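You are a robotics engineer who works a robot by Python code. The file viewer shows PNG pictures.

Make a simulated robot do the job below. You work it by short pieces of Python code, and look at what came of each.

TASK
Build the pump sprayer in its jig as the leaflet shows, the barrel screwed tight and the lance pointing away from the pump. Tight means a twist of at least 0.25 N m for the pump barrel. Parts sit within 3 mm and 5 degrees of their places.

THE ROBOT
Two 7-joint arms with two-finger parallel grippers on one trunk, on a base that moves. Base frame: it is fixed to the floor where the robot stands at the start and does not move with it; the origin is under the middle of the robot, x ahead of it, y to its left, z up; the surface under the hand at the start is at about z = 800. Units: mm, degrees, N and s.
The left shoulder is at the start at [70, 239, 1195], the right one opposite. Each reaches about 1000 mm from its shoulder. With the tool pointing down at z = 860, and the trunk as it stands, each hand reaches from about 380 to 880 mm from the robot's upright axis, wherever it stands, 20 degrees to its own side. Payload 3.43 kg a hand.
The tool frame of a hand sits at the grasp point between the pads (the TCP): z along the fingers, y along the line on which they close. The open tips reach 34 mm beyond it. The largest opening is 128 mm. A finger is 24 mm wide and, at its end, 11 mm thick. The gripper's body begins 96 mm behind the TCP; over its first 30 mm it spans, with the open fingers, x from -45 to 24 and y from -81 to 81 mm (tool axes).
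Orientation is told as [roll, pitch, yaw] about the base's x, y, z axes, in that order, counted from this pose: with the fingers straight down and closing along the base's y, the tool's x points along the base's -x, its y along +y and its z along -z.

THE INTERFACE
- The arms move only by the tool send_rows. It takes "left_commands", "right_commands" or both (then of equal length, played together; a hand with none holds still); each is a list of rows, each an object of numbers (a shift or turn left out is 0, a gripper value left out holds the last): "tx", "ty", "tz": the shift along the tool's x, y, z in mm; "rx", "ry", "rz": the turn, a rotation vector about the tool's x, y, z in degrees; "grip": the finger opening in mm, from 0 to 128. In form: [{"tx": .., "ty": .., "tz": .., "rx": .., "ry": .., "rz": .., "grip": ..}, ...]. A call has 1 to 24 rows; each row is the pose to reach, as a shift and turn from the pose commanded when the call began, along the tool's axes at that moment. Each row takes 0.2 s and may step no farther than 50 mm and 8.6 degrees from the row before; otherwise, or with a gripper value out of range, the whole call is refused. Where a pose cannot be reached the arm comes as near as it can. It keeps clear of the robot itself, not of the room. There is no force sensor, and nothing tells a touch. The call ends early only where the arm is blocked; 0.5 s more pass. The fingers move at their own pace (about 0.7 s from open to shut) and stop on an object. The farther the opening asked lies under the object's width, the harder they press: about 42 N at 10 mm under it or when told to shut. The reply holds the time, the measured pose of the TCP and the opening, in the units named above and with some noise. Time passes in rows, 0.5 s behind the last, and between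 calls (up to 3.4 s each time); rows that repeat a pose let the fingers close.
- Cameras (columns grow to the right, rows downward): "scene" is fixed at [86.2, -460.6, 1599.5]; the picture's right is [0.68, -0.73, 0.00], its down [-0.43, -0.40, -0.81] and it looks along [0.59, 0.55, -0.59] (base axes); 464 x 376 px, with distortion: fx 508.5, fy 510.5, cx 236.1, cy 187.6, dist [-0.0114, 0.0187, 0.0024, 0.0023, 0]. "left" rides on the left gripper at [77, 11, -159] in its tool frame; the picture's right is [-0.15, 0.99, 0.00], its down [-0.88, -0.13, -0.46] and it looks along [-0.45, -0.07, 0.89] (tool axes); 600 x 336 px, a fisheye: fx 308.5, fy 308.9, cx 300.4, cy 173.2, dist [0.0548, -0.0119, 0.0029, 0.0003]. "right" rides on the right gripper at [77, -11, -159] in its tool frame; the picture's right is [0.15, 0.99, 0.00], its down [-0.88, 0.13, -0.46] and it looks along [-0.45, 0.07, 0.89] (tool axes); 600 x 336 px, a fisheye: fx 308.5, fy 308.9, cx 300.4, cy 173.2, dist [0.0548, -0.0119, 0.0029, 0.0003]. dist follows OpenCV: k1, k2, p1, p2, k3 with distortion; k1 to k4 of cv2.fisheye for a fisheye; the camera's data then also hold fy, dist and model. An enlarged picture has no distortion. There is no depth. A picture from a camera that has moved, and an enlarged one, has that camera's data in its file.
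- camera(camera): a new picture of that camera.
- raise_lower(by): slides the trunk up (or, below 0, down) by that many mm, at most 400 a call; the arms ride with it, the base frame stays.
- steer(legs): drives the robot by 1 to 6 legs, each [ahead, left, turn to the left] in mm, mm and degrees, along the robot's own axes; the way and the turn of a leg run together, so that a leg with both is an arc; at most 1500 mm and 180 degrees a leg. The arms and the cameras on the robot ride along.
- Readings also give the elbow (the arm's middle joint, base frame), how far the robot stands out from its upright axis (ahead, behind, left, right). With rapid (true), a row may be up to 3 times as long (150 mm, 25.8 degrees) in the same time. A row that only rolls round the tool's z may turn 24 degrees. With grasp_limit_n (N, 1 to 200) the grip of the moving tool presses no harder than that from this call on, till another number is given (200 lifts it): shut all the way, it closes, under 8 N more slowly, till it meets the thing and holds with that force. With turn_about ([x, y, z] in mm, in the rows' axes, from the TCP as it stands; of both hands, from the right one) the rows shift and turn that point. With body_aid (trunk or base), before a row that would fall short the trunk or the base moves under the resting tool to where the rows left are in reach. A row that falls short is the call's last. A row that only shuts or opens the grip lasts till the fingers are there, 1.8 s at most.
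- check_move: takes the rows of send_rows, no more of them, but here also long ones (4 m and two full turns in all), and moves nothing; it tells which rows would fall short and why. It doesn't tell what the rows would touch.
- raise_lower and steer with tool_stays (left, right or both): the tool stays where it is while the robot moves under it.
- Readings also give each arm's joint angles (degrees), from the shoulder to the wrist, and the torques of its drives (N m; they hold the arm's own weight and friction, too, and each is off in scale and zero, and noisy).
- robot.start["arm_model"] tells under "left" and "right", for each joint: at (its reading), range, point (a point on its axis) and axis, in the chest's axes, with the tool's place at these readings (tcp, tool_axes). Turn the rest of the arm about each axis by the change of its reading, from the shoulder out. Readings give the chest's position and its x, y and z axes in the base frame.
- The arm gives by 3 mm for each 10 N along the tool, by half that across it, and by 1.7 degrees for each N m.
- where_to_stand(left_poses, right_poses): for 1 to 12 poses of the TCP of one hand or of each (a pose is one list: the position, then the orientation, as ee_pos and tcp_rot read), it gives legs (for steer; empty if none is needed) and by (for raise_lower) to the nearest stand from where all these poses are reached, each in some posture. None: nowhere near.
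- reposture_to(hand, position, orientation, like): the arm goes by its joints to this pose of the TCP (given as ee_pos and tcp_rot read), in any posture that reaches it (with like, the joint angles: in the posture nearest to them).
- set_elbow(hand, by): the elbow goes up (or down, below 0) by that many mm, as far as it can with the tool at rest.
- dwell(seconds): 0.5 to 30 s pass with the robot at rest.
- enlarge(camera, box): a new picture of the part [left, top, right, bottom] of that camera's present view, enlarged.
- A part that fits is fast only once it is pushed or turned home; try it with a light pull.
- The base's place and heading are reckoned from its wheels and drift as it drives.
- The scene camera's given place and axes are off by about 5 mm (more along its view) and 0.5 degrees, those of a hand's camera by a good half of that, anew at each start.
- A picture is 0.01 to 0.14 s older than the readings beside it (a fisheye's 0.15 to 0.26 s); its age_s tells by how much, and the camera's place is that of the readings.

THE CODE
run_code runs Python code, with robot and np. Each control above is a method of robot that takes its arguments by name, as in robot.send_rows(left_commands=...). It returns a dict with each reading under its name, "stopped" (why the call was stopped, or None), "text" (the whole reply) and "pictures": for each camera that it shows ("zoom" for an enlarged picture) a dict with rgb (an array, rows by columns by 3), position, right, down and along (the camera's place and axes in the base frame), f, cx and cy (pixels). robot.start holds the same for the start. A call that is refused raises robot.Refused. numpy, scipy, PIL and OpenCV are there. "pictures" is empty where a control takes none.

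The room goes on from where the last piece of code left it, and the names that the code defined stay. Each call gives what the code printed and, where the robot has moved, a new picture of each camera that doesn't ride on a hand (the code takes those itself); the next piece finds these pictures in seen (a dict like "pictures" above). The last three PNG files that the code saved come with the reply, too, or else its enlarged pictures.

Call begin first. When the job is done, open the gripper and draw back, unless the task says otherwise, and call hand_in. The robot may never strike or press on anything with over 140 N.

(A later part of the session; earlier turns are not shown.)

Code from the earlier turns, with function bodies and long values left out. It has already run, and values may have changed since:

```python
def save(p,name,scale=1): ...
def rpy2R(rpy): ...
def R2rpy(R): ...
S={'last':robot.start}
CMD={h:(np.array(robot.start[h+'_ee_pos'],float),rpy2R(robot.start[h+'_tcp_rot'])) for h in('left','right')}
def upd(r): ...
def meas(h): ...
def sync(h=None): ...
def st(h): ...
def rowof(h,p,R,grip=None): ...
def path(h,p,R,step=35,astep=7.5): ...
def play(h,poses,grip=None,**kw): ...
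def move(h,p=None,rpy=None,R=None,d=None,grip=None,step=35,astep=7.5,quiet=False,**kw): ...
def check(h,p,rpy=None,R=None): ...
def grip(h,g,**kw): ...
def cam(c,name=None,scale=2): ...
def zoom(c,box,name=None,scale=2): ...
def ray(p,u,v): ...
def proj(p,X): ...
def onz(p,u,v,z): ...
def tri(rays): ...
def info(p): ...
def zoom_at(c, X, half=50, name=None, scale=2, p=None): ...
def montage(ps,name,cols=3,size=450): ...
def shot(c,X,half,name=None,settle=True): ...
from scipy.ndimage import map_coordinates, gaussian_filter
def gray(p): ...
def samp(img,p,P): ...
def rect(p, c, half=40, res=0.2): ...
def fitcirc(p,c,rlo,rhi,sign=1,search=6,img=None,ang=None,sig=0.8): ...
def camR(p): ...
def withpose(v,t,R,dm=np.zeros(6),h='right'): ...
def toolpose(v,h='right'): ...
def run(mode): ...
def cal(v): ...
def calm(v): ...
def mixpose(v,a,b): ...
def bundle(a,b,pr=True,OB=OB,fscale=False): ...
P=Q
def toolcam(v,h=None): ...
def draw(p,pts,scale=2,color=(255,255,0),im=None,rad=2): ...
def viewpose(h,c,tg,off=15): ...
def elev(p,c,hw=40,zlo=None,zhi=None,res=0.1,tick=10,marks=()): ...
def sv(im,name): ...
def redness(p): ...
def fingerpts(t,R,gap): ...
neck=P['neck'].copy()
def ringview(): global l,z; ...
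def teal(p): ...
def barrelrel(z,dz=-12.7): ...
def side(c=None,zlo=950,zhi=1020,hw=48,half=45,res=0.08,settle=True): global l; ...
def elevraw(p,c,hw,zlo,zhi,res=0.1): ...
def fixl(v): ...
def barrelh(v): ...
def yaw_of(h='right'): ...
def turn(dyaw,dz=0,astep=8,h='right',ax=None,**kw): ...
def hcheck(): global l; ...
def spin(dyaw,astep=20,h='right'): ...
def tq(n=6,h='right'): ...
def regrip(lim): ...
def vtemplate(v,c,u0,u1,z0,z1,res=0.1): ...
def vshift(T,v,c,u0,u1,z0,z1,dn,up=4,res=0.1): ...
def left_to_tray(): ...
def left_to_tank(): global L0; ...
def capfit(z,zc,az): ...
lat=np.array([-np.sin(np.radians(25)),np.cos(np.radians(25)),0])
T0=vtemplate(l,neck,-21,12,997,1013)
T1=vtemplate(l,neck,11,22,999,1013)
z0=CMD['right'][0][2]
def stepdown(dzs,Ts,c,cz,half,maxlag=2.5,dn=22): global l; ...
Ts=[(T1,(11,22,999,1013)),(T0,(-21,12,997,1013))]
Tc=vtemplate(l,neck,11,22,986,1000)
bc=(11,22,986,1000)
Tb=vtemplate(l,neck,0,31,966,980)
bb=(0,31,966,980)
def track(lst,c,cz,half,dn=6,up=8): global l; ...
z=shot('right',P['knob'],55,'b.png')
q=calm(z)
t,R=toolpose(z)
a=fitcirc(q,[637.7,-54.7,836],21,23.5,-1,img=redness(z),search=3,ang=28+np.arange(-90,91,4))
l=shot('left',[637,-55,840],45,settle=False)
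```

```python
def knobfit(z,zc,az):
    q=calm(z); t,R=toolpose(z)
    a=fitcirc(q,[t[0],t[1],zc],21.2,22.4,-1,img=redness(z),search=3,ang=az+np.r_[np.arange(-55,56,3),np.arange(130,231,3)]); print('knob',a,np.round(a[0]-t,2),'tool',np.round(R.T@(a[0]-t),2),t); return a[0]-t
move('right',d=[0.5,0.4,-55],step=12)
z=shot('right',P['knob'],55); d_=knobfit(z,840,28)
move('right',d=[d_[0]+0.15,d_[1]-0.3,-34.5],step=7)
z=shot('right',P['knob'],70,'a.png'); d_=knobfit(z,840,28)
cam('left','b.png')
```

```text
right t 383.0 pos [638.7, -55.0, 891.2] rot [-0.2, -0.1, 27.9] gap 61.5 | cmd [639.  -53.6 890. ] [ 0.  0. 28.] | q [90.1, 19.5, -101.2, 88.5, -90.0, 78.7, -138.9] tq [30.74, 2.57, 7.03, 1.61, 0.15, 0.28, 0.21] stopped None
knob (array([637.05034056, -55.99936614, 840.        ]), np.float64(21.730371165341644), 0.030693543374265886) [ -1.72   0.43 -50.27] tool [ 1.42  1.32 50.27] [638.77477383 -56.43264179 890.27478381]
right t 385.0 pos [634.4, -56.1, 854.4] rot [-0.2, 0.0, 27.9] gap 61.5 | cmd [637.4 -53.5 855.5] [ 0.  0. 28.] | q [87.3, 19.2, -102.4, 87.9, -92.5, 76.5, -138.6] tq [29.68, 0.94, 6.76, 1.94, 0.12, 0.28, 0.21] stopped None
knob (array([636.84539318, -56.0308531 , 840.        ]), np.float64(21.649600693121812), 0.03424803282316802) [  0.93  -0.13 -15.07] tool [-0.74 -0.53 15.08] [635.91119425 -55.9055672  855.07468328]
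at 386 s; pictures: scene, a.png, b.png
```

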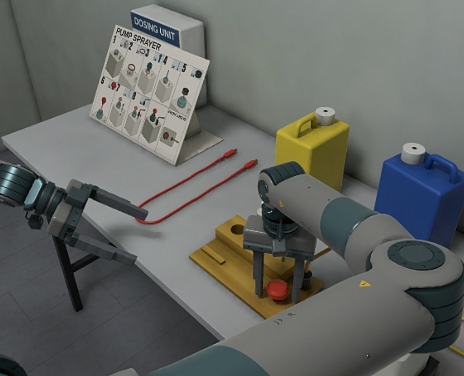

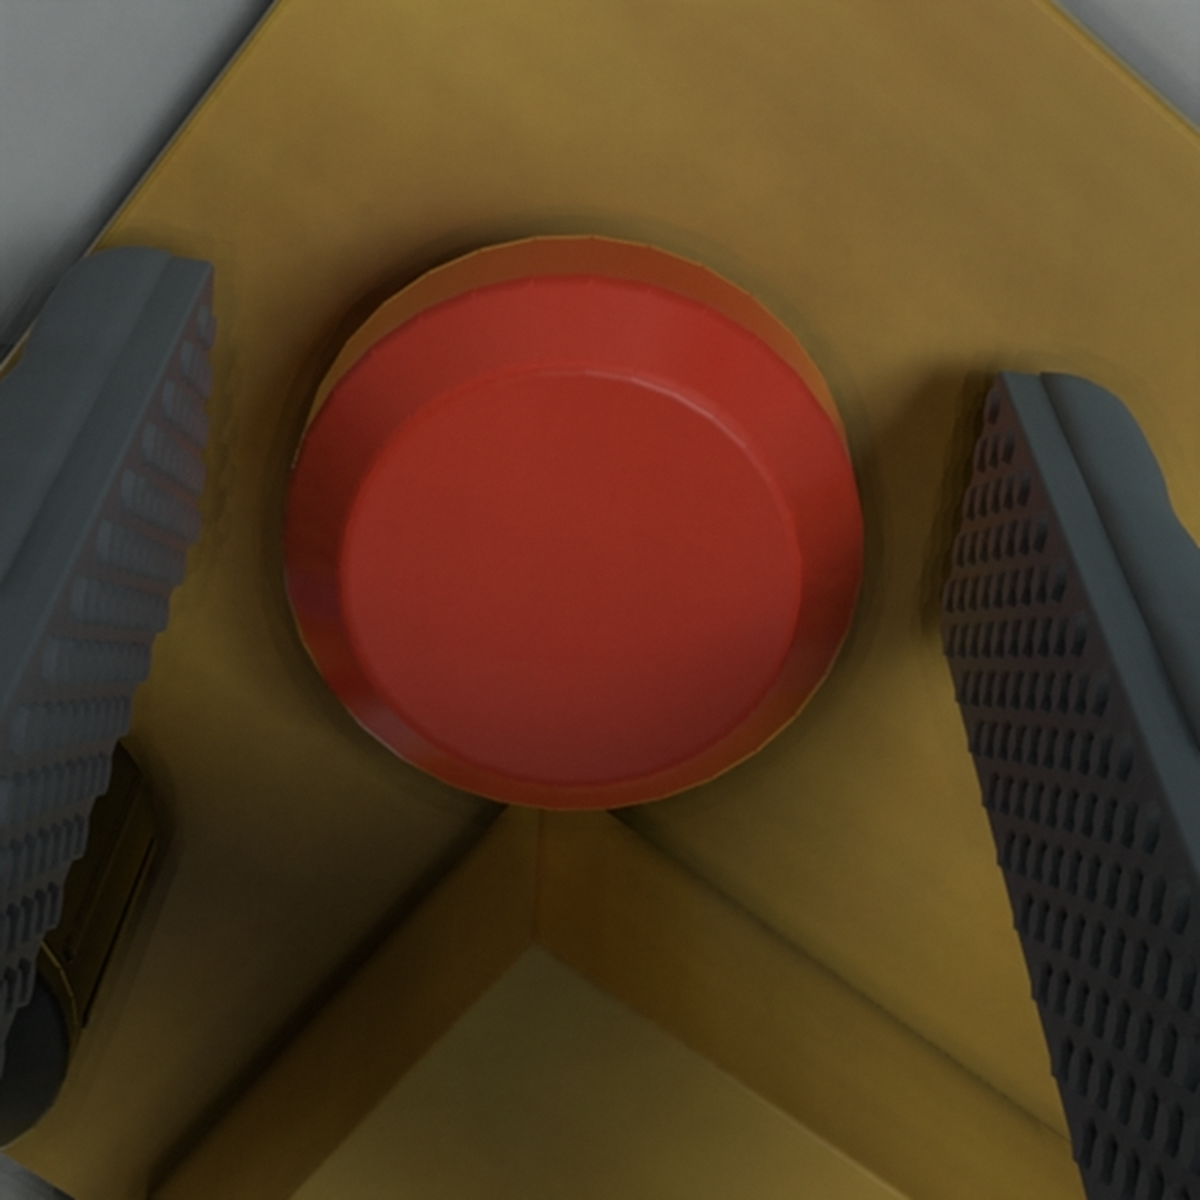

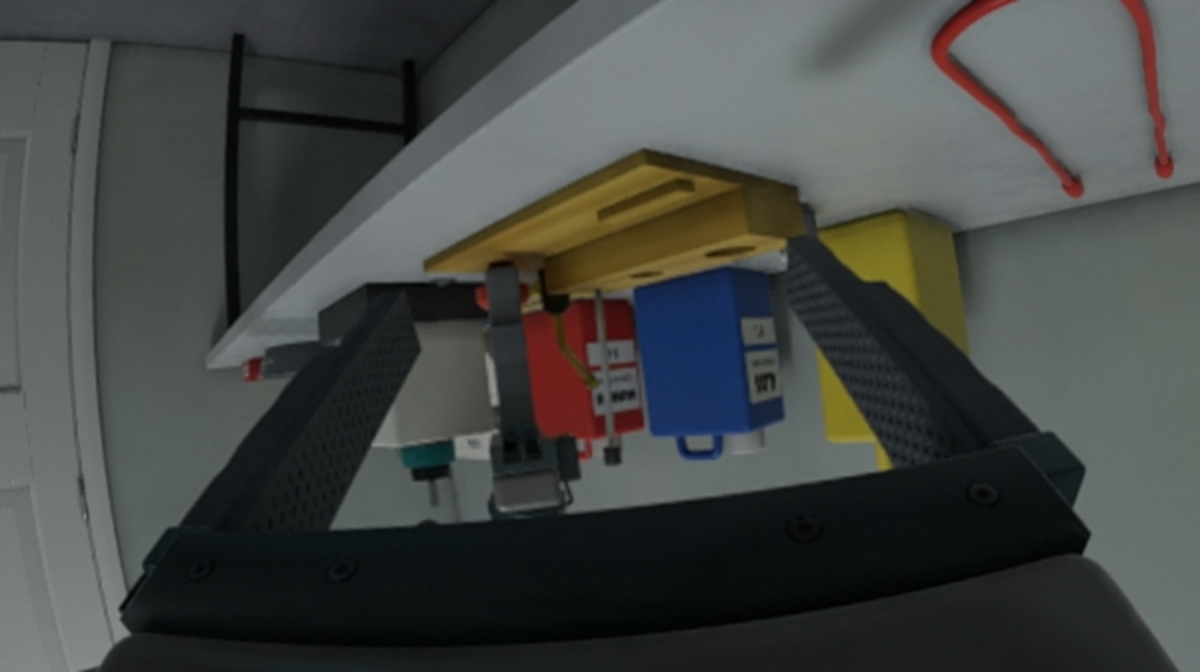

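```python
move('right',d=[0.8,-0.4,0],quiet=True)
grip('right',10,grasp_limit_n=38)
upd(robot.dwell(seconds=0.7)); st('right')
move('right',d=[0,0,40],step=6)
z=shot('right',CMD['right'][0]-[0,0,18],70); t,R=toolpose(z); knobfit(z,t[2]-15.1,28)
move('right',[636,-54,1125],step=25)
move('right',[632,-244.8,1115],rpy=[0,0,25],step=25)
left_to_tank()
l=shot('left',neck+[0,0,75],55); L0=toolpose(l,'left')
sv(elev(fixl(l),neck,45,985,1110,0.11),'a.png')
z=shot('right',neck+[0,0,85],60,'b.png',settle=False)
```

```text
right t 386.5 pos [636.1, -54.7, 855.2] rot [-0.2, 0.0, 27.9] gap 42.2 | cmd [638.2 -53.9 855.5] [ 0.  0. 28.] | q [87.3, 19.1, -102.4, 87.6, -92.4, 76.6, -138.9] tq [31.3, 1.24, 6.21, 1.95, 0.32, 0.45, 0.15] stopped None
right t 387.2 pos [636.0, -54.7, 855.2] rot [-0.2, 0.0, 27.9] gap 42.2 | cmd [638.2 -53.9 855.5] [ 0.  0. 28.] | q [87.3, 19.1, -102.4, 87.6, -92.4, 76.6, -138.9] tq [31.59, 1.14, 6.52, 1.86, 0.21, 0.33, 0.17] stopped None
right t 389.1 pos [635.2, -55.0, 898.0] rot [-0.2, 0.0, 27.9] gap 42.2 | cmd [638.2 -53.9 895.5] [ 0.  0. 28.] | q [90.3, 19.8, -100.6, 89.1, -89.8, 79.5, -138.6] tq [32.19, 1.39, 7.76, 1.81, 0.22, 0.4, 0.31] stopped None
knob (array([636.73890344, -56.80490739, 881.85954298]), np.float64(21.649749396570147), 0.03303242289225494) [  0.07   0.43 -15.1 ] tool [-0.25  0.42 15.1 ] [636.67318369 -57.23439532 896.95954298]
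right t 392.2 pos [633.7, -54.3, 1124.5] rot [-0.2, 0.0, 27.9] gap 42.2 | cmd [ 636.  -54. 1125.] [ 0.  0. 28.] | q [107.3, 19.3, -91.7, 85.4, -74.3, 95.3, -141.3] tq [31.04, 1.76, 7.09, -0.5, 0.37, 0.45, 0.3] stopped None
right t 394.7 pos [629.9, -246.2, 1117.2] rot [-0.1, 0.2, 25.1] gap 42.2 | cmd [ 632.  -244.8 1115. ] [ 0.  0. 25.] | q [107.9, 40.5, -93.2, 93.2, -76.1, 97.7, -151.9] tq [27.74, -1.18, 7.23, -0.34, 0.18, 0.31, 0.28] stopped None
left t 399.2 pos [516.5, -118.6, 1020.1] rot [0.1, -65.3, -53.0] gap 128.0 | cmd [ 517.6 -117.6 1019.4] [ -0.  -65.6 -53. ] | q [63.7, 22.4, -77.0, 133.4, -158.7, 66.5, -124.7] tq [22.89, -0.98, 9.81, 3.17, -0.83, -0.77, -0.09] stopped None
elev: right dir [-0.798 -0.603  0.   ] view dir [ 0.603 -0.798  0.   ] elev angle 6.5
at 400 s; pictures: scene, a.png, b.png
```

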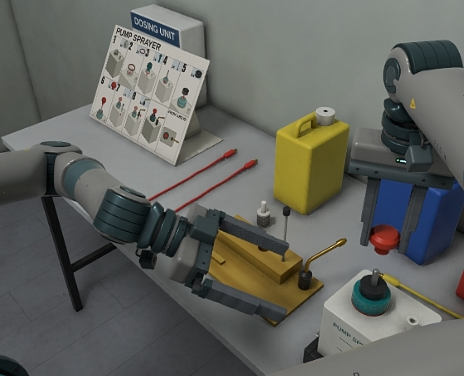

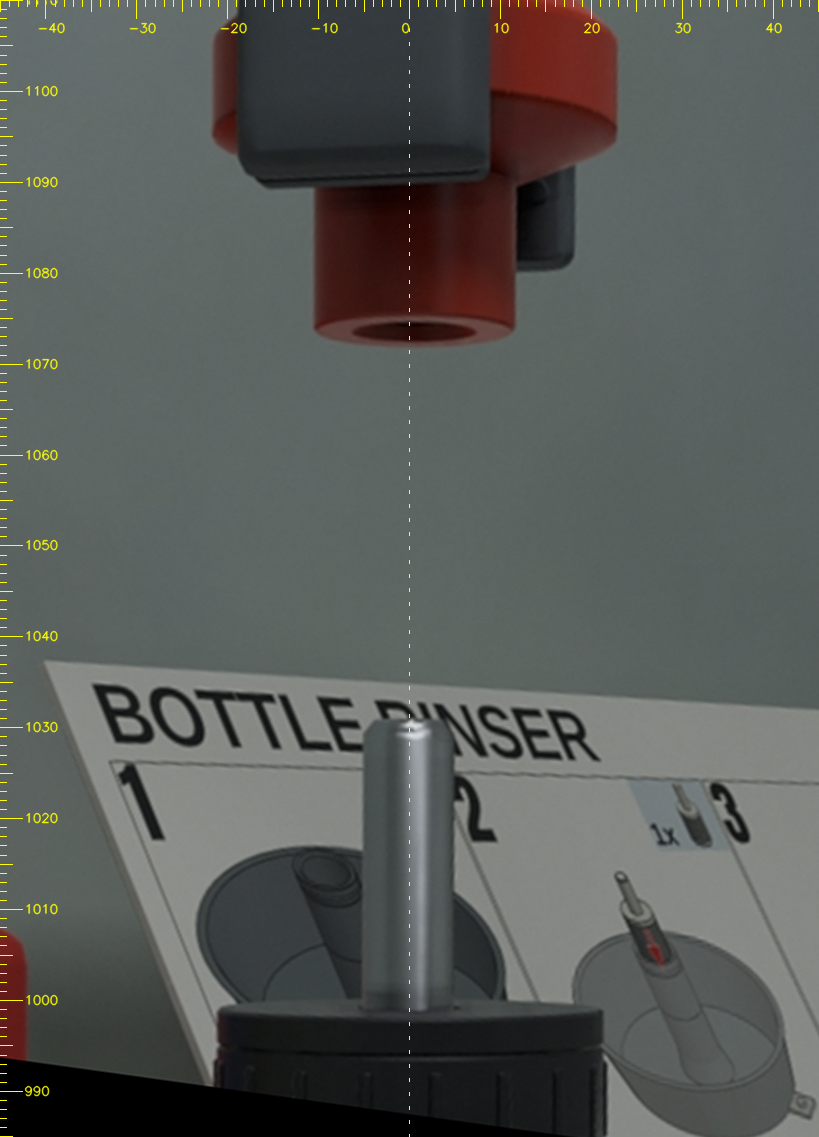

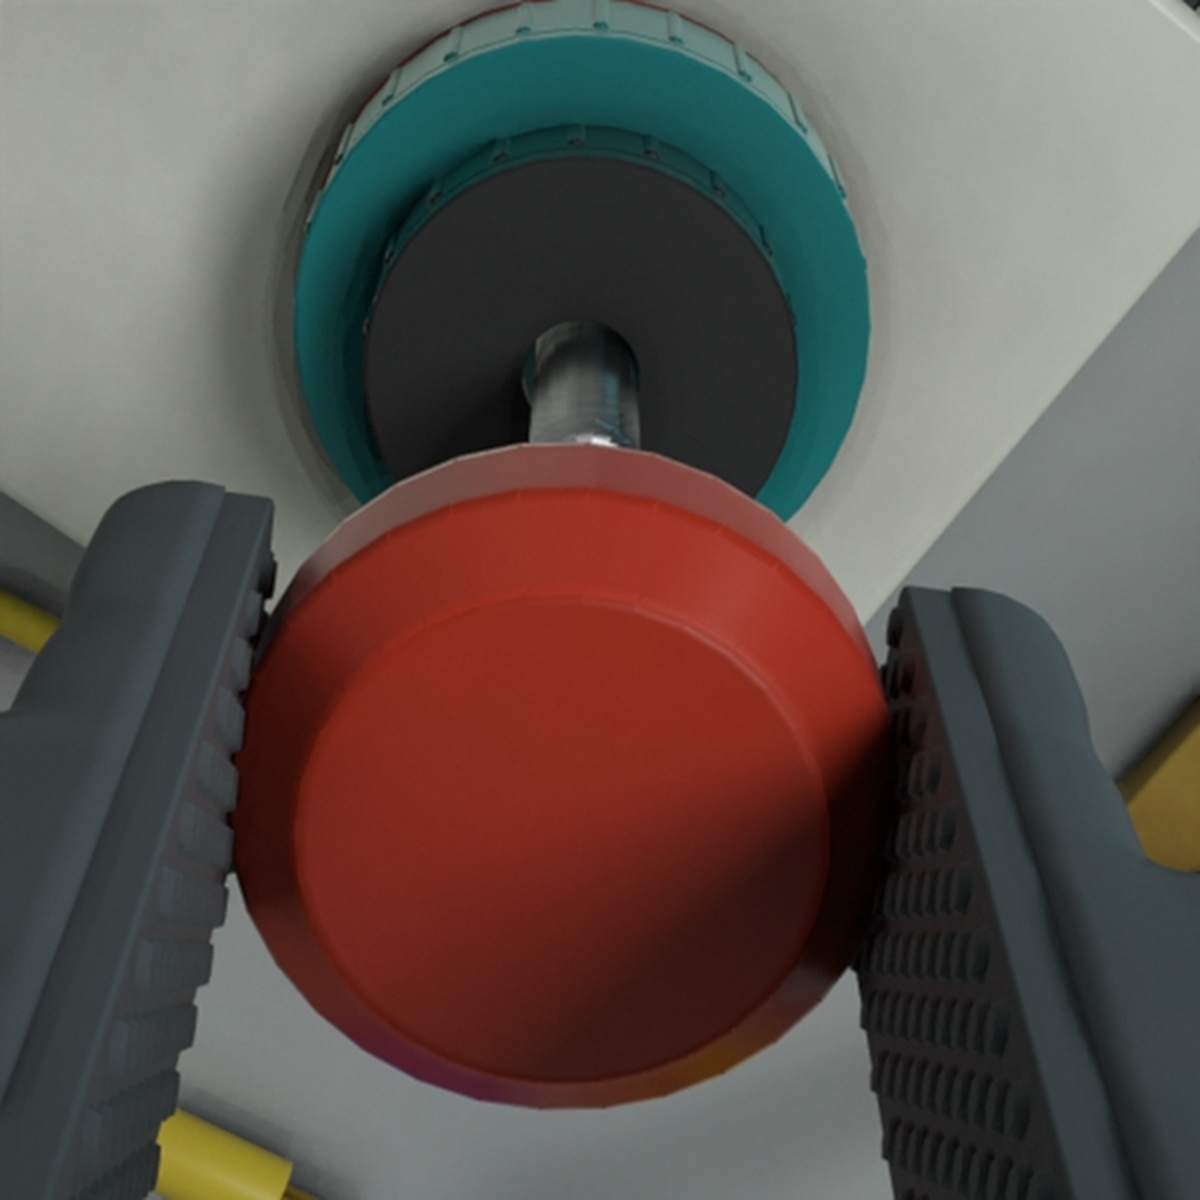

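```python
move('right',d=[0,0,-41],step=7)
l=shot('left',neck+[0,0,55],40)
sv(elev(fixl(l),neck,35,995,1070,0.07),'a.png')
z=shot('right',neck+[0,0,55],60,'b.png',settle=False); q=calm(z); t,R=toolpose(z)
dk=knobfit(z,t[2]-15.1,25)
b=fitcirc(q,[t[0],t[1],981.7],28.2,29,-1,img=teal(z),search=3,ang=25+180+np.r_[np.arange(-110,-65,3),np.arange(65,110,3)]); print('collar',b,b[0]-t)
print((b[0]-t-dk)@lat)
```

```text
right t 402.1 pos [631.1, -246.6, 1074.4] rot [-0.1, -0.2, 25.1] gap 42.2 | cmd [ 632.  -244.8 1074. ] [ 0.  0. 25.] | q [104.2, 41.5, -93.9, 95.7, -79.1, 94.3, -150.9] tq [27.19, -0.85, 7.72, -0.18, 0.24, 0.21, 0.39] stopped None
elev: right dir [-0.798 -0.603  0.   ] view dir [ 0.603 -0.798  0.   ] elev angle 6.5
knob (array([ 630.81434278, -247.05551806, 1060.71653224]), np.float64(21.691002297862337), 0.03127266931102568) [  0.09   0.57 -15.1 ] tool [-0.3   0.46 15.1 ] [ 630.72200309 -247.62659282 1075.81653224]
collar (array([ 630.43423177, -246.65281338,  981.7       ]), np.float64(28.888516401409166), 0.033368112062131416) [ -0.28777132   0.97377943 -94.11653224]
0.525616240624489
at 403 s; pictures: scene, a.png, b.png
```

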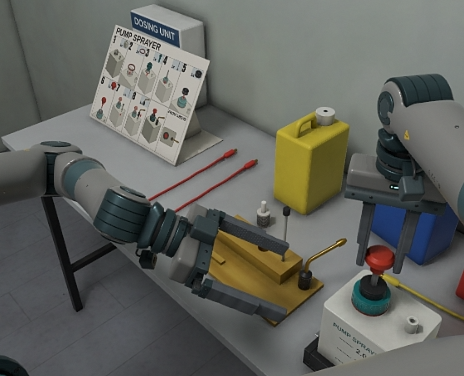

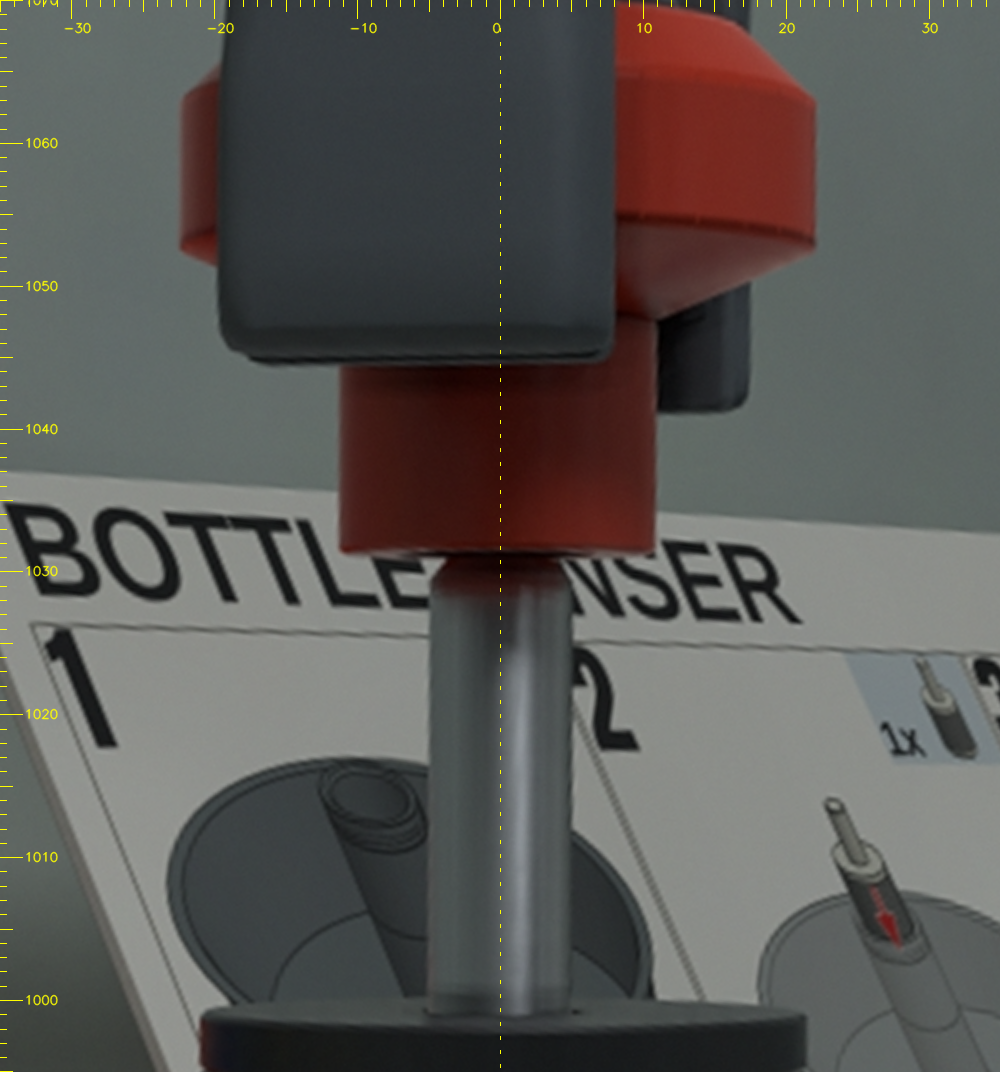

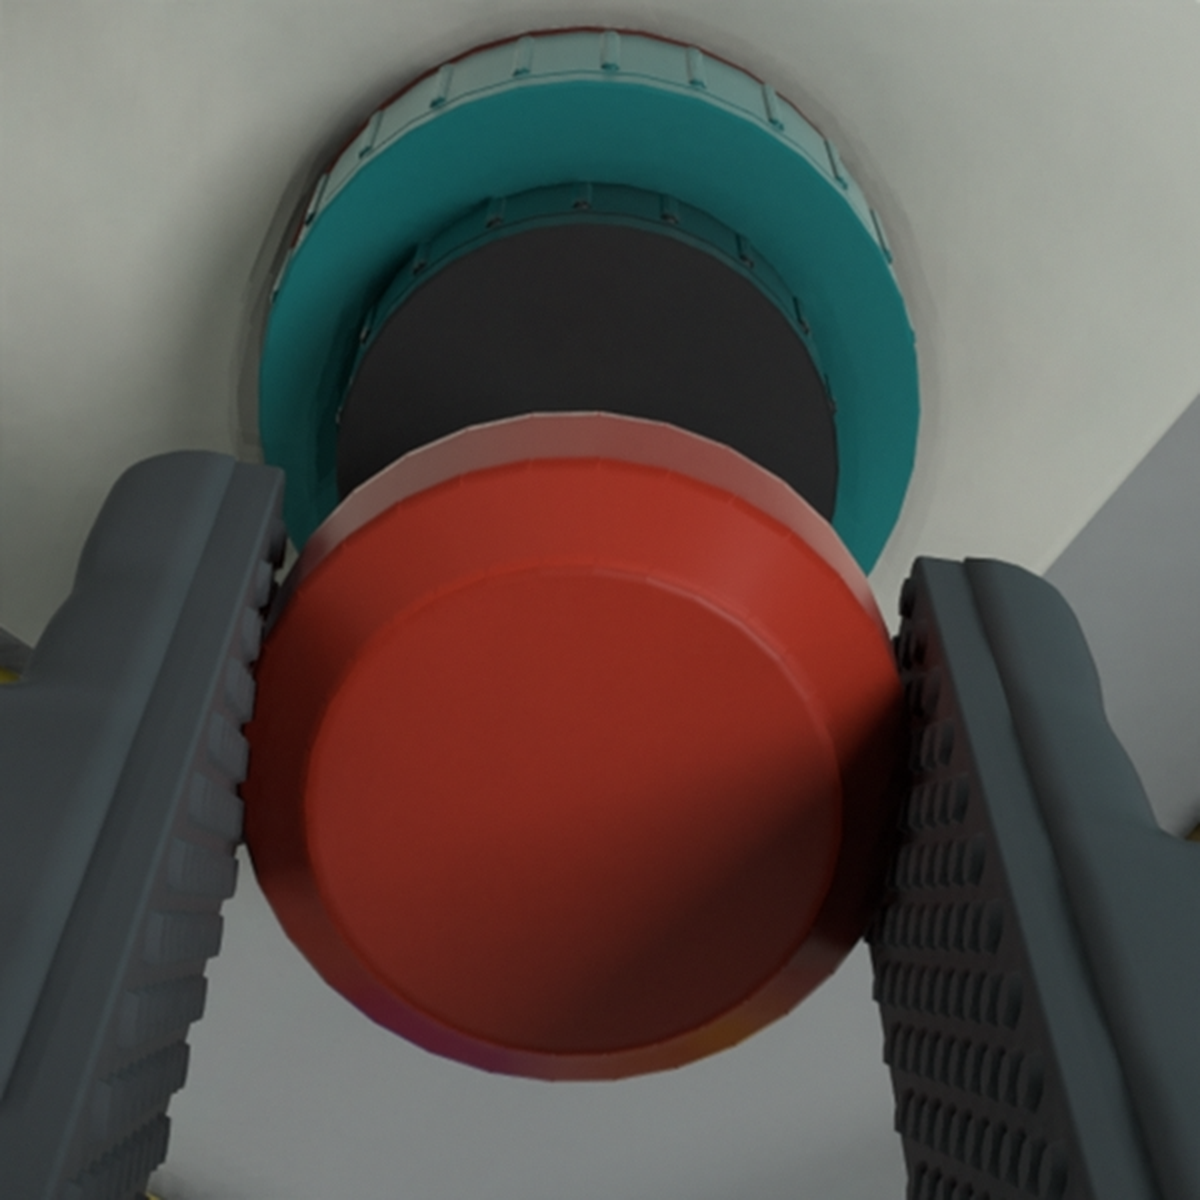

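```python
bk=(9,26,1046,1068); Tk=vtemplate(l,neck,*bk)
bf=(-22,6,1040,1052); Tf=vtemplate(l,neck,*bf)
z0=CMD['right'][0][2]
move('right',d=[-0.4,0.4,0],quiet=True)
stepdown([-3,-3,-3,-2,-2,-2,-2,-2,-2,-2,-2],[(Tk,bk),(Tf,bf)],neck,1042,45,maxlag=2.8,dn=26)
sv(elev(fixl(l),neck,35,990,1065,0.07),'a.png')
```

```text
cmd -3.0 seen [(-3.6, -0.2, 1.0), (-3.8, -0.2, 1.0)] lag -0.6 [628.0, -245.0, 1072.2] [27.65, -1.06, 7.31, -0.24, 0.24, 0.41, 0.31]
cmd -6.0 seen [(-7.2, 0.1, 0.99), (-7.6, 0.1, 0.89)] lag -1.2 [628.3, -245.6, 1068.8] [27.18, -0.9, 6.67, 0.71, 0.19, 0.39, 0.24]
cmd -9.0 seen [(-9.7, 0.2, 0.99), (-10.2, 0.2, 0.83)] lag -0.7 [629.9, -246.0, 1065.6] [27.74, -0.71, 7.03, 0.84, 0.18, 0.41, 0.3]
cmd -11.0 seen [(-11.9, 0.0, 0.99), (-12.7, -0.1, 0.84)] lag -0.9 [628.6, -245.9, 1062.8] [27.31, -0.41, 6.92, -0.15, 0.28, 0.31, 0.2]
cmd -13.0 seen [(-14.3, -0.4, 0.95), (-15.3, -0.5, 0.89)] lag -1.3 [630.6, -245.2, 1061.0] [27.76, 0.07, 7.08, 0.2, 0.27, 0.32, 0.22]
cmd -15.0 seen [(-16.3, 0.2, 0.92), (-17.3, 0.0, 0.92)] lag -1.3 [628.9, -244.0, 1059.3] [27.37, 0.57, 6.71, -0.21, 0.2, 0.49, 0.32]
cmd -17.0 seen [(-17.0, -0.1, 0.91), (-18.2, -0.3, 0.94)] lag 0.0 [629.6, -245.8, 1058.8] [26.73, -0.35, 6.55, 0.93, 0.21, 0.2, 0.33]
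cmd -19.0 seen [(-17.0, -0.5, 0.91), (-18.1, -0.6, 0.94)] lag 2.0 [629.6, -245.6, 1059.0] [22.13, -1.08, 4.57, 0.23, 0.21, -0.1, 0.2]
cmd -21.0 seen [(-17.0, -0.5, 0.91), (-18.1, -0.6, 0.94)] lag 4.0 [629.7, -245.6, 1059.0] [21.22, -0.77, 4.24, 0.22, 0.1, 0.05, 0.2]
elev: right dir [-0.798 -0.603  0.   ] view dir [ 0.603 -0.798  0.   ] elev angle 6.5
at 415 s; pictures: scene, a.png
```

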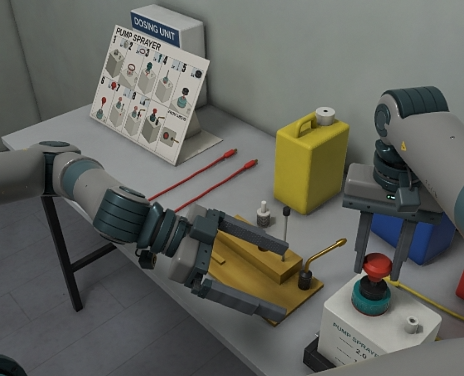

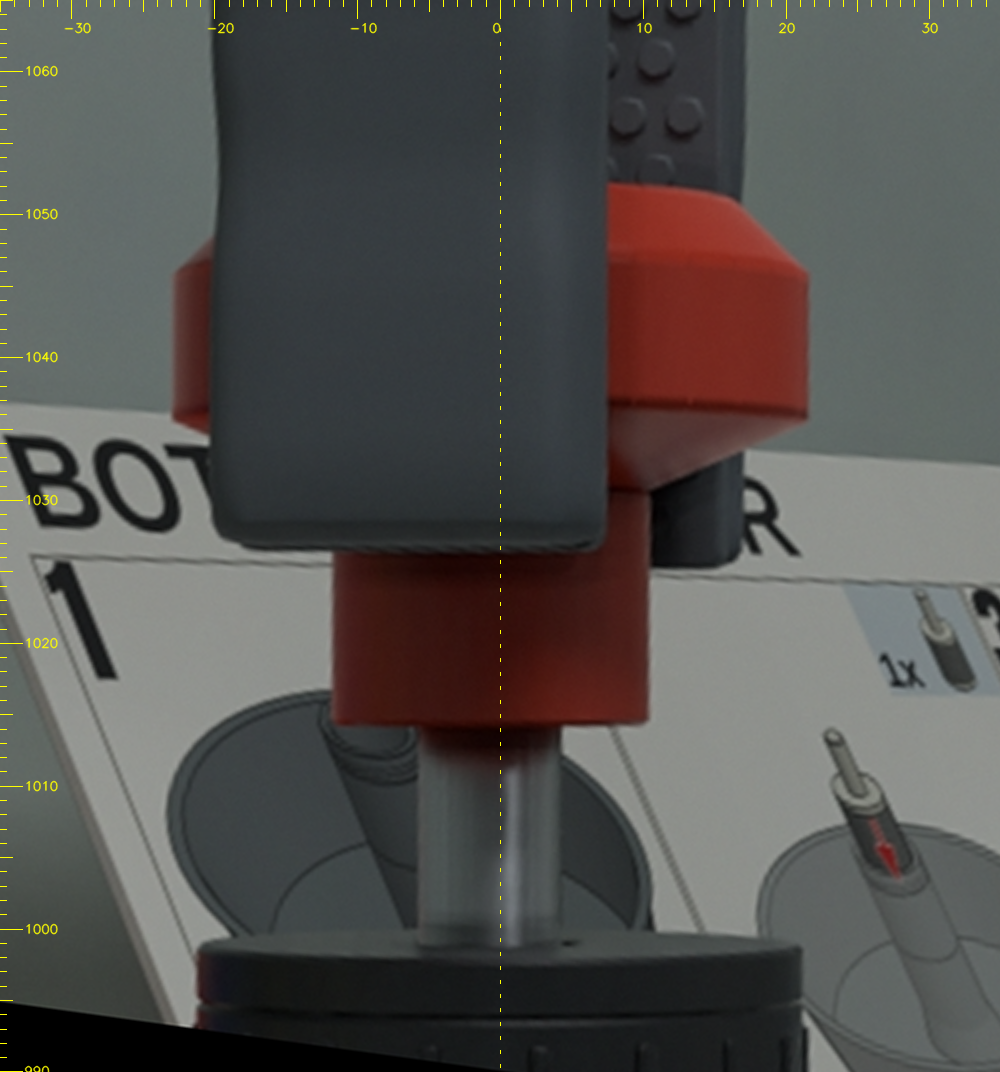

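```python
bk=(9,26,1029,1051); bcap=(5,24,985,1001)
l=shot('left',[neck[0],neck[1],1018],48,settle=False); Tk=vtemplate(l,neck,*bk); Tcap=vtemplate(l,neck,*bcap)
for dz in (-3,5,2.5,1.2,1.0):
    move('right',d=[0,0,dz],step=1,quiet=True); track([(Tk,bk),(Tcap,bcap)],neck,1018,48)
tq(6)
sv(elev(fixl(l),neck,35,980,1055,0.07),'a.png')
```

```text
cmd z 1050.0 [(-0.2, -0.1, 1.0), (-0.2, -0.1, 1.0)] [629.5, -245.5, 1058.9] [16.75, -0.59, 2.74, 1.72, 0.21, -0.17, 0.29] 42.2
cmd z 1055.0 [(-0.1, 0.1, 1.0), (-0.2, 0.1, 1.0)] [629.9, -245.7, 1059.0] [23.02, -0.83, 4.65, 0.95, 0.11, 0.05, 0.3] 42.2
cmd z 1057.5 [(0.1, 0.1, 1.0), (0.0, 0.2, 1.0)] [629.9, -245.7, 1059.1] [25.51, -0.45, 6.42, 0.46, 0.18, 0.13, 0.29] 42.2
cmd z 1058.7 [(0.3, 0.0, 0.97), (0.0, 0.2, 1.0)] [630.9, -244.9, 1059.7] [28.25, -0.76, 6.95, 0.21, 0.21, 0.14, 0.28] 42.2
cmd z 1059.7 [(0.4, 0.0, 0.94), (0.2, -0.1, 1.0)] [630.3, -244.6, 1060.3] [28.65, -0.28, 6.91, -0.04, 0.38, 0.09, 0.22] 42.2
   tq [27.92 -0.34  6.96  0.34  0.34  0.18  0.25] sd7 0.05 yaw lag 0.1
elev: right dir [-0.798 -0.603  0.   ] view dir [ 0.603 -0.798  0.   ] elev angle 6.5
at 424 s; pictures: scene, a.png
```

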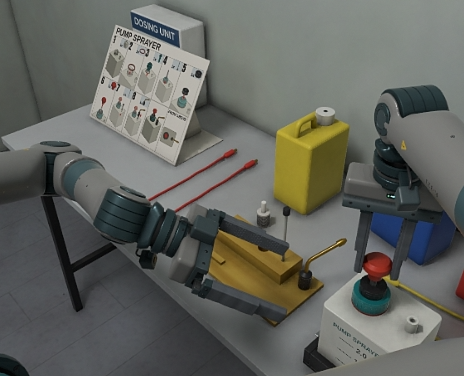

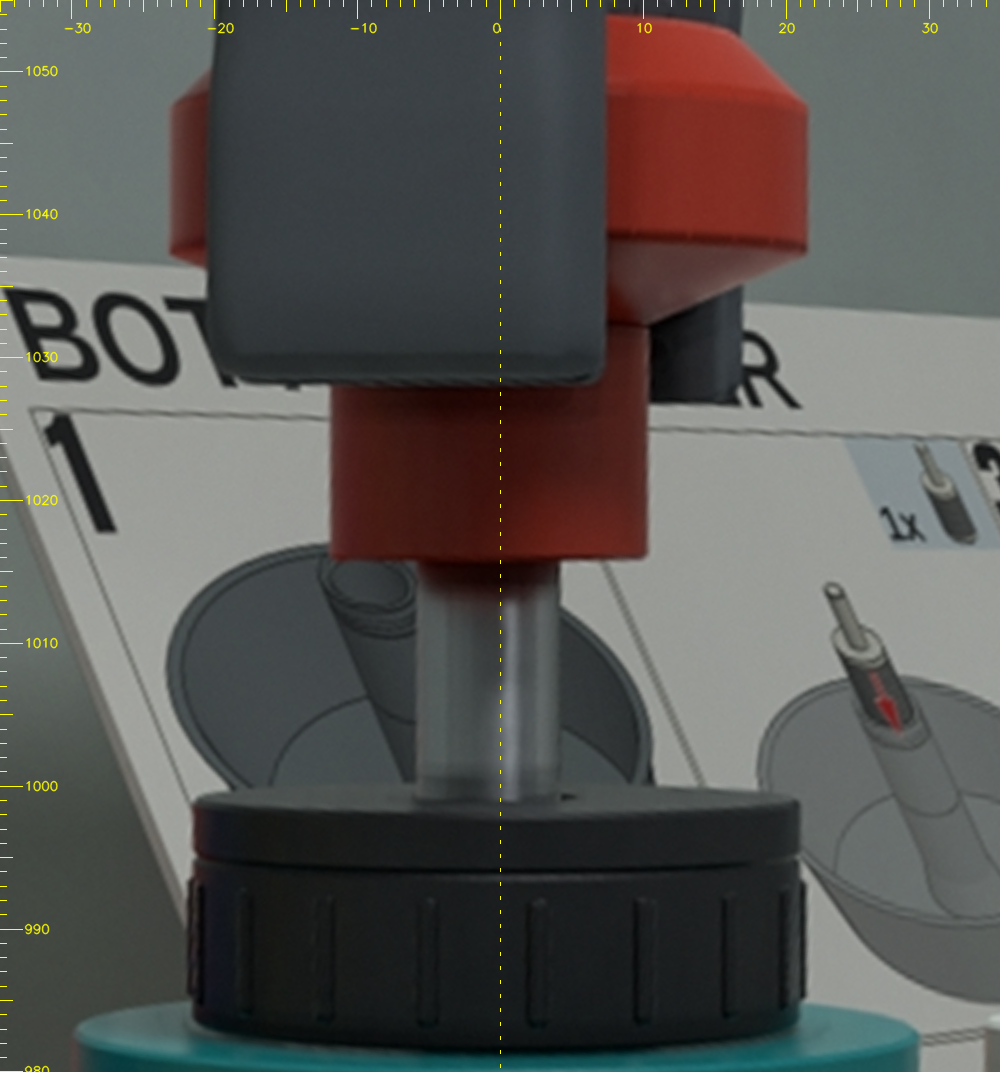

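```python
def edges(v,c,z0,z1,guess,w=1.2,res=0.04,img=None):
    im,us,zs=elevraw(fixl(v),c,26,z0,z1,res); pr=im.mean(0)
    g=np.linalg.norm(np.gradient(gaussian_filter(pr,(2,0)),axis=0),axis=1); out=[]
    for u in guess:
        m=np.abs(us-u)<w; gg=np.clip(g[m]-0.5*g[m].max(),0,None); out.append((gg*us[m]).sum()/gg.sum())
    return np.array(out)
U=np.array([-0.8,-0.6,0]); u_=-0.7; ims=[]
for du in (0,1.4,1.2,-1.4,-1.2,-0.8,1.7):
    if du: move('right',d=U*du,quiet=True)
    l=shot('left',[neck[0],neck[1],1012],26)
    im,us,zs=elevraw(fixl(l),neck,20,1018,1024,0.05); m=(im[...,0]-im[...,1]).mean(0)>15; u_=(us[m].min()+us[m].max())/2
    a=edges(l,neck,1018,1024,[u_-11,u_+11]); b=edges(l,neck,1002,1011,[u_-5,u_+5],w=0.9); c=edges(l,neck,995,997.5,[-21,21],w=2)
    print(du,'stem',a.mean().round(2),np.diff(a).round(2),'rod',b.mean().round(2),np.diff(b).round(2),'cap',c.mean().round(2),'stem-rod',(a.mean()-b.mean()).round(2),S['last']['right_joint torques'])
    ims.append(elevraw(fixl(l),neck,15,995,1025,0.07)[0].astype(np.uint8))
montage(ims[:6],'a.png',3,430)
```

```text
0 stem -0.76 [22.22] rod -0.95 [9.79] cap -0.26 stem-rod 0.19 [27.9, -0.43, 7.28, 0.05, 0.34, 0.2, 0.14]
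1.4 stem 0.73 [22.19] rod 0.51 [9.81] cap -0.05 stem-rod 0.23 [27.76, 0.26, 6.76, 0.53, 0.24, 0.52, 0.15]
1.2 stem 2.17 [22.21] rod 1.88 [9.72] cap 1.31 stem-rod 0.29 [27.38, 0.2, 7.14, 0.74, 0.32, 0.54, 0.25]
-1.4 stem 1.02 [22.25] rod 0.85 [9.87] cap 1.11 stem-rod 0.17 [27.31, -1.28, 7.24, 0.46, 0.31, 0.26, 0.36]
-1.2 stem -0.1 [22.23] rod -0.26 [9.84] cap 0.64 stem-rod 0.16 [28.45, -0.71, 7.48, -0.57, 0.21, 0.15, 0.3]
-0.8 stem -1.07 [22.19] rod -1.22 [9.78] cap -0.22 stem-rod 0.15 [28.1, -0.95, 6.63, -0.09, 0.06, -0.07, 0.32]
1.7 stem -0.09 [22.22] rod -0.3 [9.8] cap 0.44 stem-rod 0.21 [27.05, 0.07, 6.83, 0.73, 0.15, 0.31, 0.25]
at 431 s; pictures: scene, a.png
```

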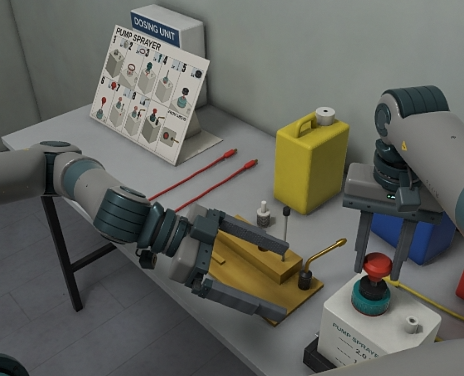

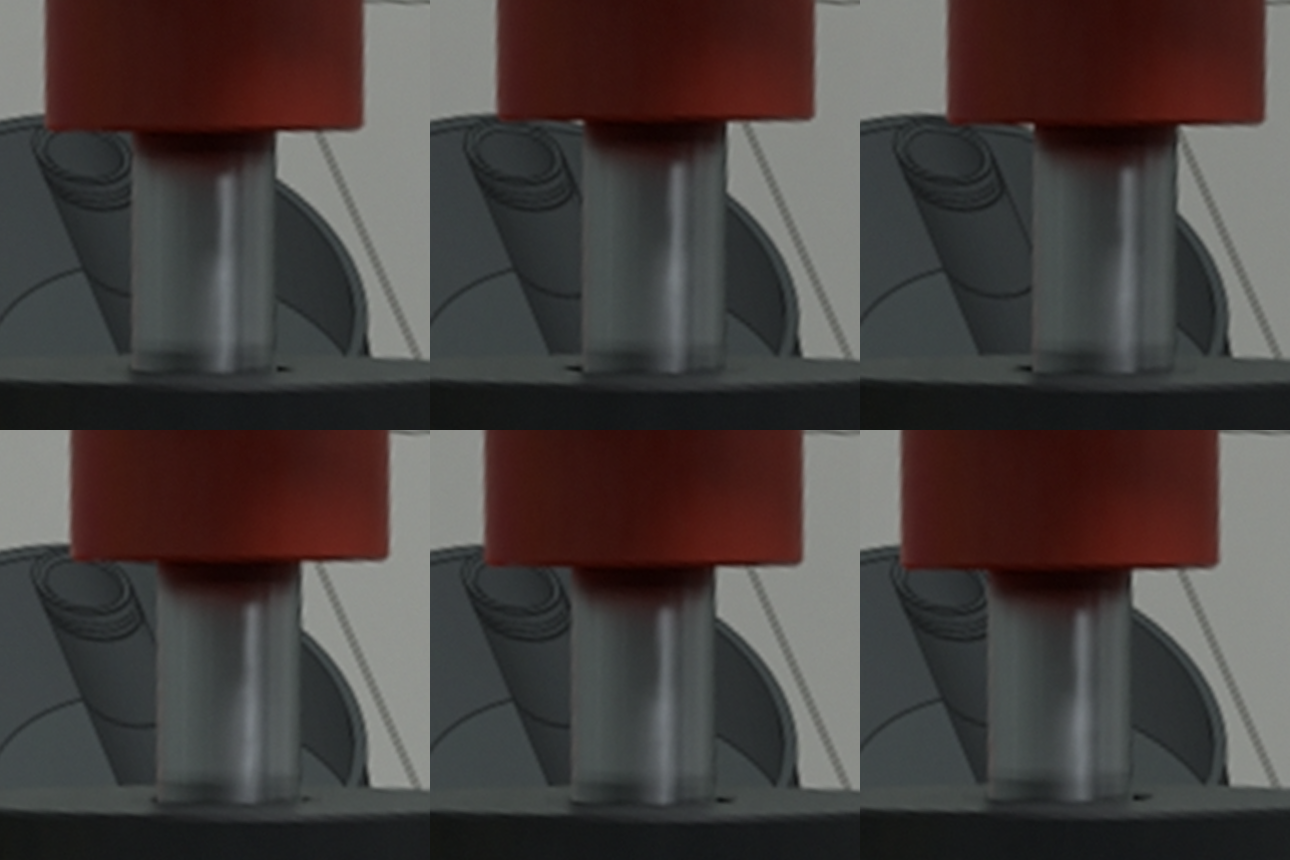

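```python
move('right',d=U*0.3+[0,0,-5],step=1)
move('right',d=[0,0,1.8],quiet=True)
grip('right',64)
move('right',d=[0,0,75],step=15)
l=shot('left',[neck[0],neck[1],1003],60)
sv(elev(fixl(l),neck,50,945,1060,0.1),'a.png')
move('right',[660,-130,1130],rpy=[0,0,0],grip=40,step=30)
move('right',[701,-16,1050],step=25)
z=shot('right',[700,-17,930],55,'b.png'); q=calm(z); t,R=toolpose(z)
print(t); sv(rect(q,[700,-17,983],15,0.04),'c.png'); ZT=[z]
```

```text
right t 432.1 pos [628.9, -245.5, 1059.5] rot [0.0, -0.1, 25.0] gap 42.2 | cmd [ 630.6 -245.1 1054.7] [ 0.  0. 25.] | q [102.7, 41.8, -94.6, 96.7, -80.4, 92.6, -150.3] tq [23.22, -0.92, 4.65, 1.18, 0.31, 0.19, 0.29] stopped None
right t 433.5 pos [627.5, -247.1, 1056.4] rot [0.1, -0.1, 25.0] gap 64.3 | cmd [ 630.6 -245.1 1056.5] [ 0.  0. 25.] | q [102.6, 42.0, -94.6, 97.0, -80.5, 92.5, -150.3] tq [27.96, -0.72, 6.88, -0.25, 0.31, 0.41, 0.31] stopped None
right t 435.0 pos [627.5, -246.0, 1132.0] rot [0.1, -0.1, 25.1] gap 64.3 | cmd [ 630.6 -245.1 1131.5] [ 0.  0. 25.] | q [109.3, 40.4, -92.9, 92.8, -74.9, 98.5, -152.0] tq [27.39, -1.59, 5.94, -1.37, 0.27, 0.46, 0.16] stopped None
elev: right dir [-0.798 -0.603  0.   ] view dir [ 0.603 -0.798  0.   ] elev angle 6.5
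right t 436.9 pos [659.1, -130.2, 1131.3] rot [0.1, 0.0, -0.2] gap 40.0 | cmd [ 660. -130. 1130.] [ 0.  0. -0.] | q [108.8, 25.8, -94.5, 83.7, -73.8, 95.5, -121.8] tq [30.89, 0.75, 6.67, -0.11, 0.21, 0.26, 0.22] stopped None
right t 439.4 pos [699.3, -18.2, 1051.0] rot [0.1, -0.1, -0.1] gap 40.0 | cmd [ 701.  -16. 1050.] [ 0.  0. -0.] | q [101.2, 10.9, -95.9, 69.8, -78.7, 90.1, -121.4] tq [32.65, 2.81, 6.01, 0.24, 0.2, 0.17, 0.25] stopped None
[ 699.7445533   -19.23165912 1049.81162387]
at 440 s; pictures: scene, a.png, b.png, c.png
```

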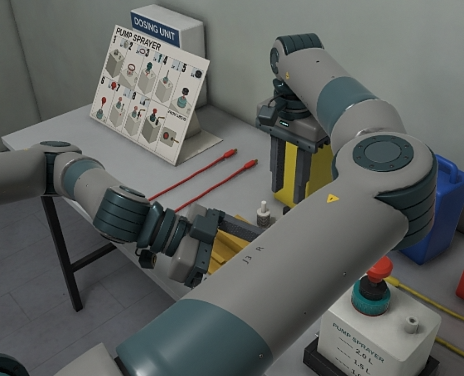

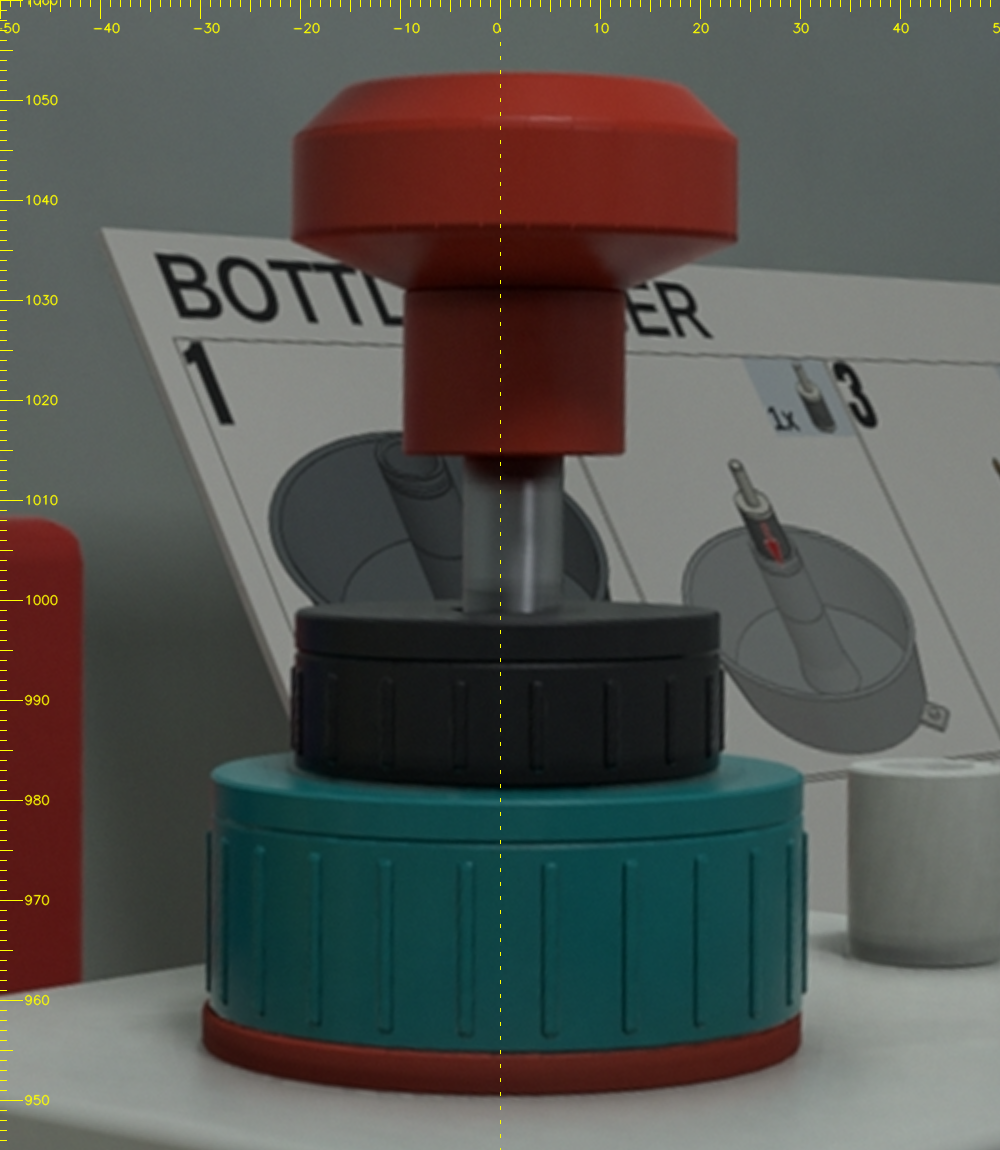

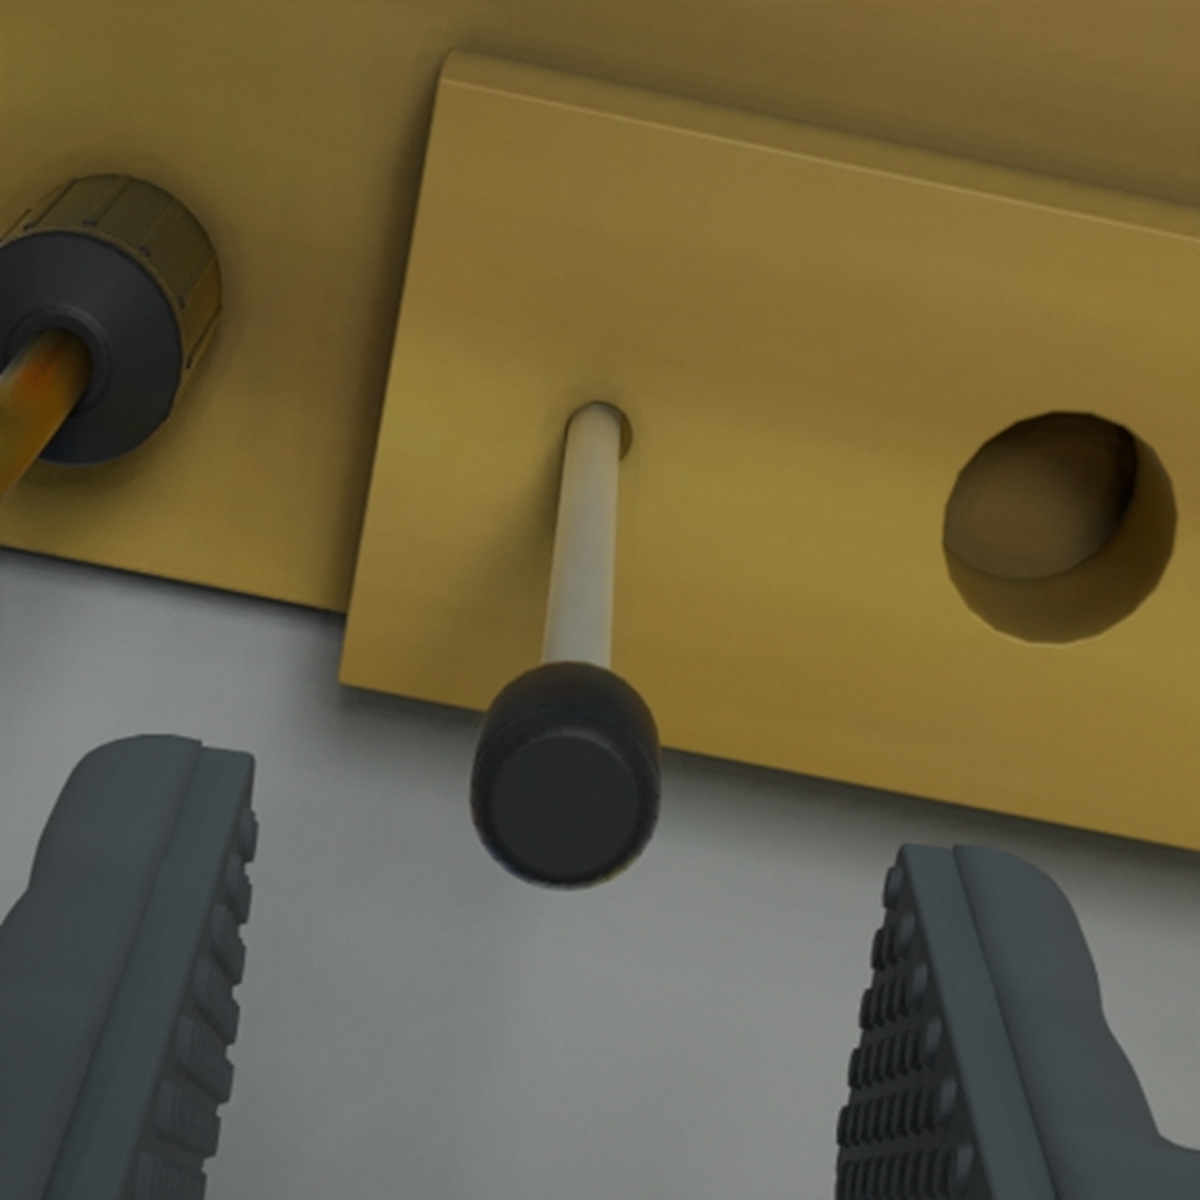

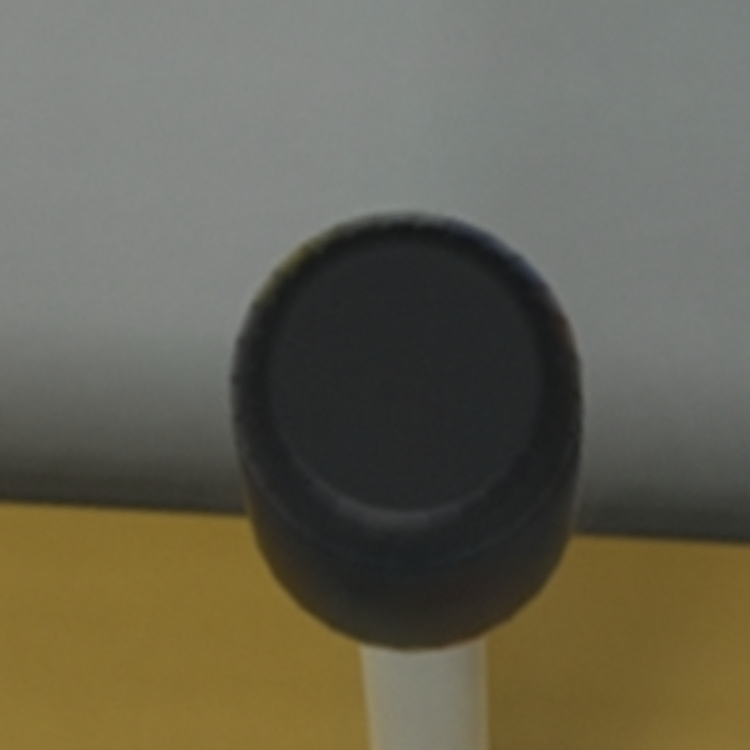

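```python
def px(u,v,s=2): return (u+.5)/s-.5,(v+.5)/s-.5
q=calm(ZT[0]); print('hole',onz(q,*px(599,433),839.5),'tube at hole',onz(q,*px(594,428),839.5),'head',onz(q,*px(566,803),983))
move('right',[701,-16,1050],rpy=[0,0,-90])
z=shot('right',[700,-17,930],55,'a.png'); ZT.append(z)
```

```text
hole [703.88915175 -14.25708002 839.5       ] tube at hole [703.40988793 -14.9055791  839.5       ] head [699.68235571 -18.09836661 983.        ]
right t 443.0 pos [699.4, -16.9, 1051.1] rot [-0.1, 0.1, -89.9] gap 40.0 | cmd [ 701.  -16. 1050.] [  0.   0. -90.] | q [105.2, 10.1, -103.2, 69.5, -72.4, 85.5, -32.9] tq [32.81, 2.77, 6.18, -0.99, 0.22, 0.2, 0.25] stopped None
at 444 s; pictures: scene, a.png
```

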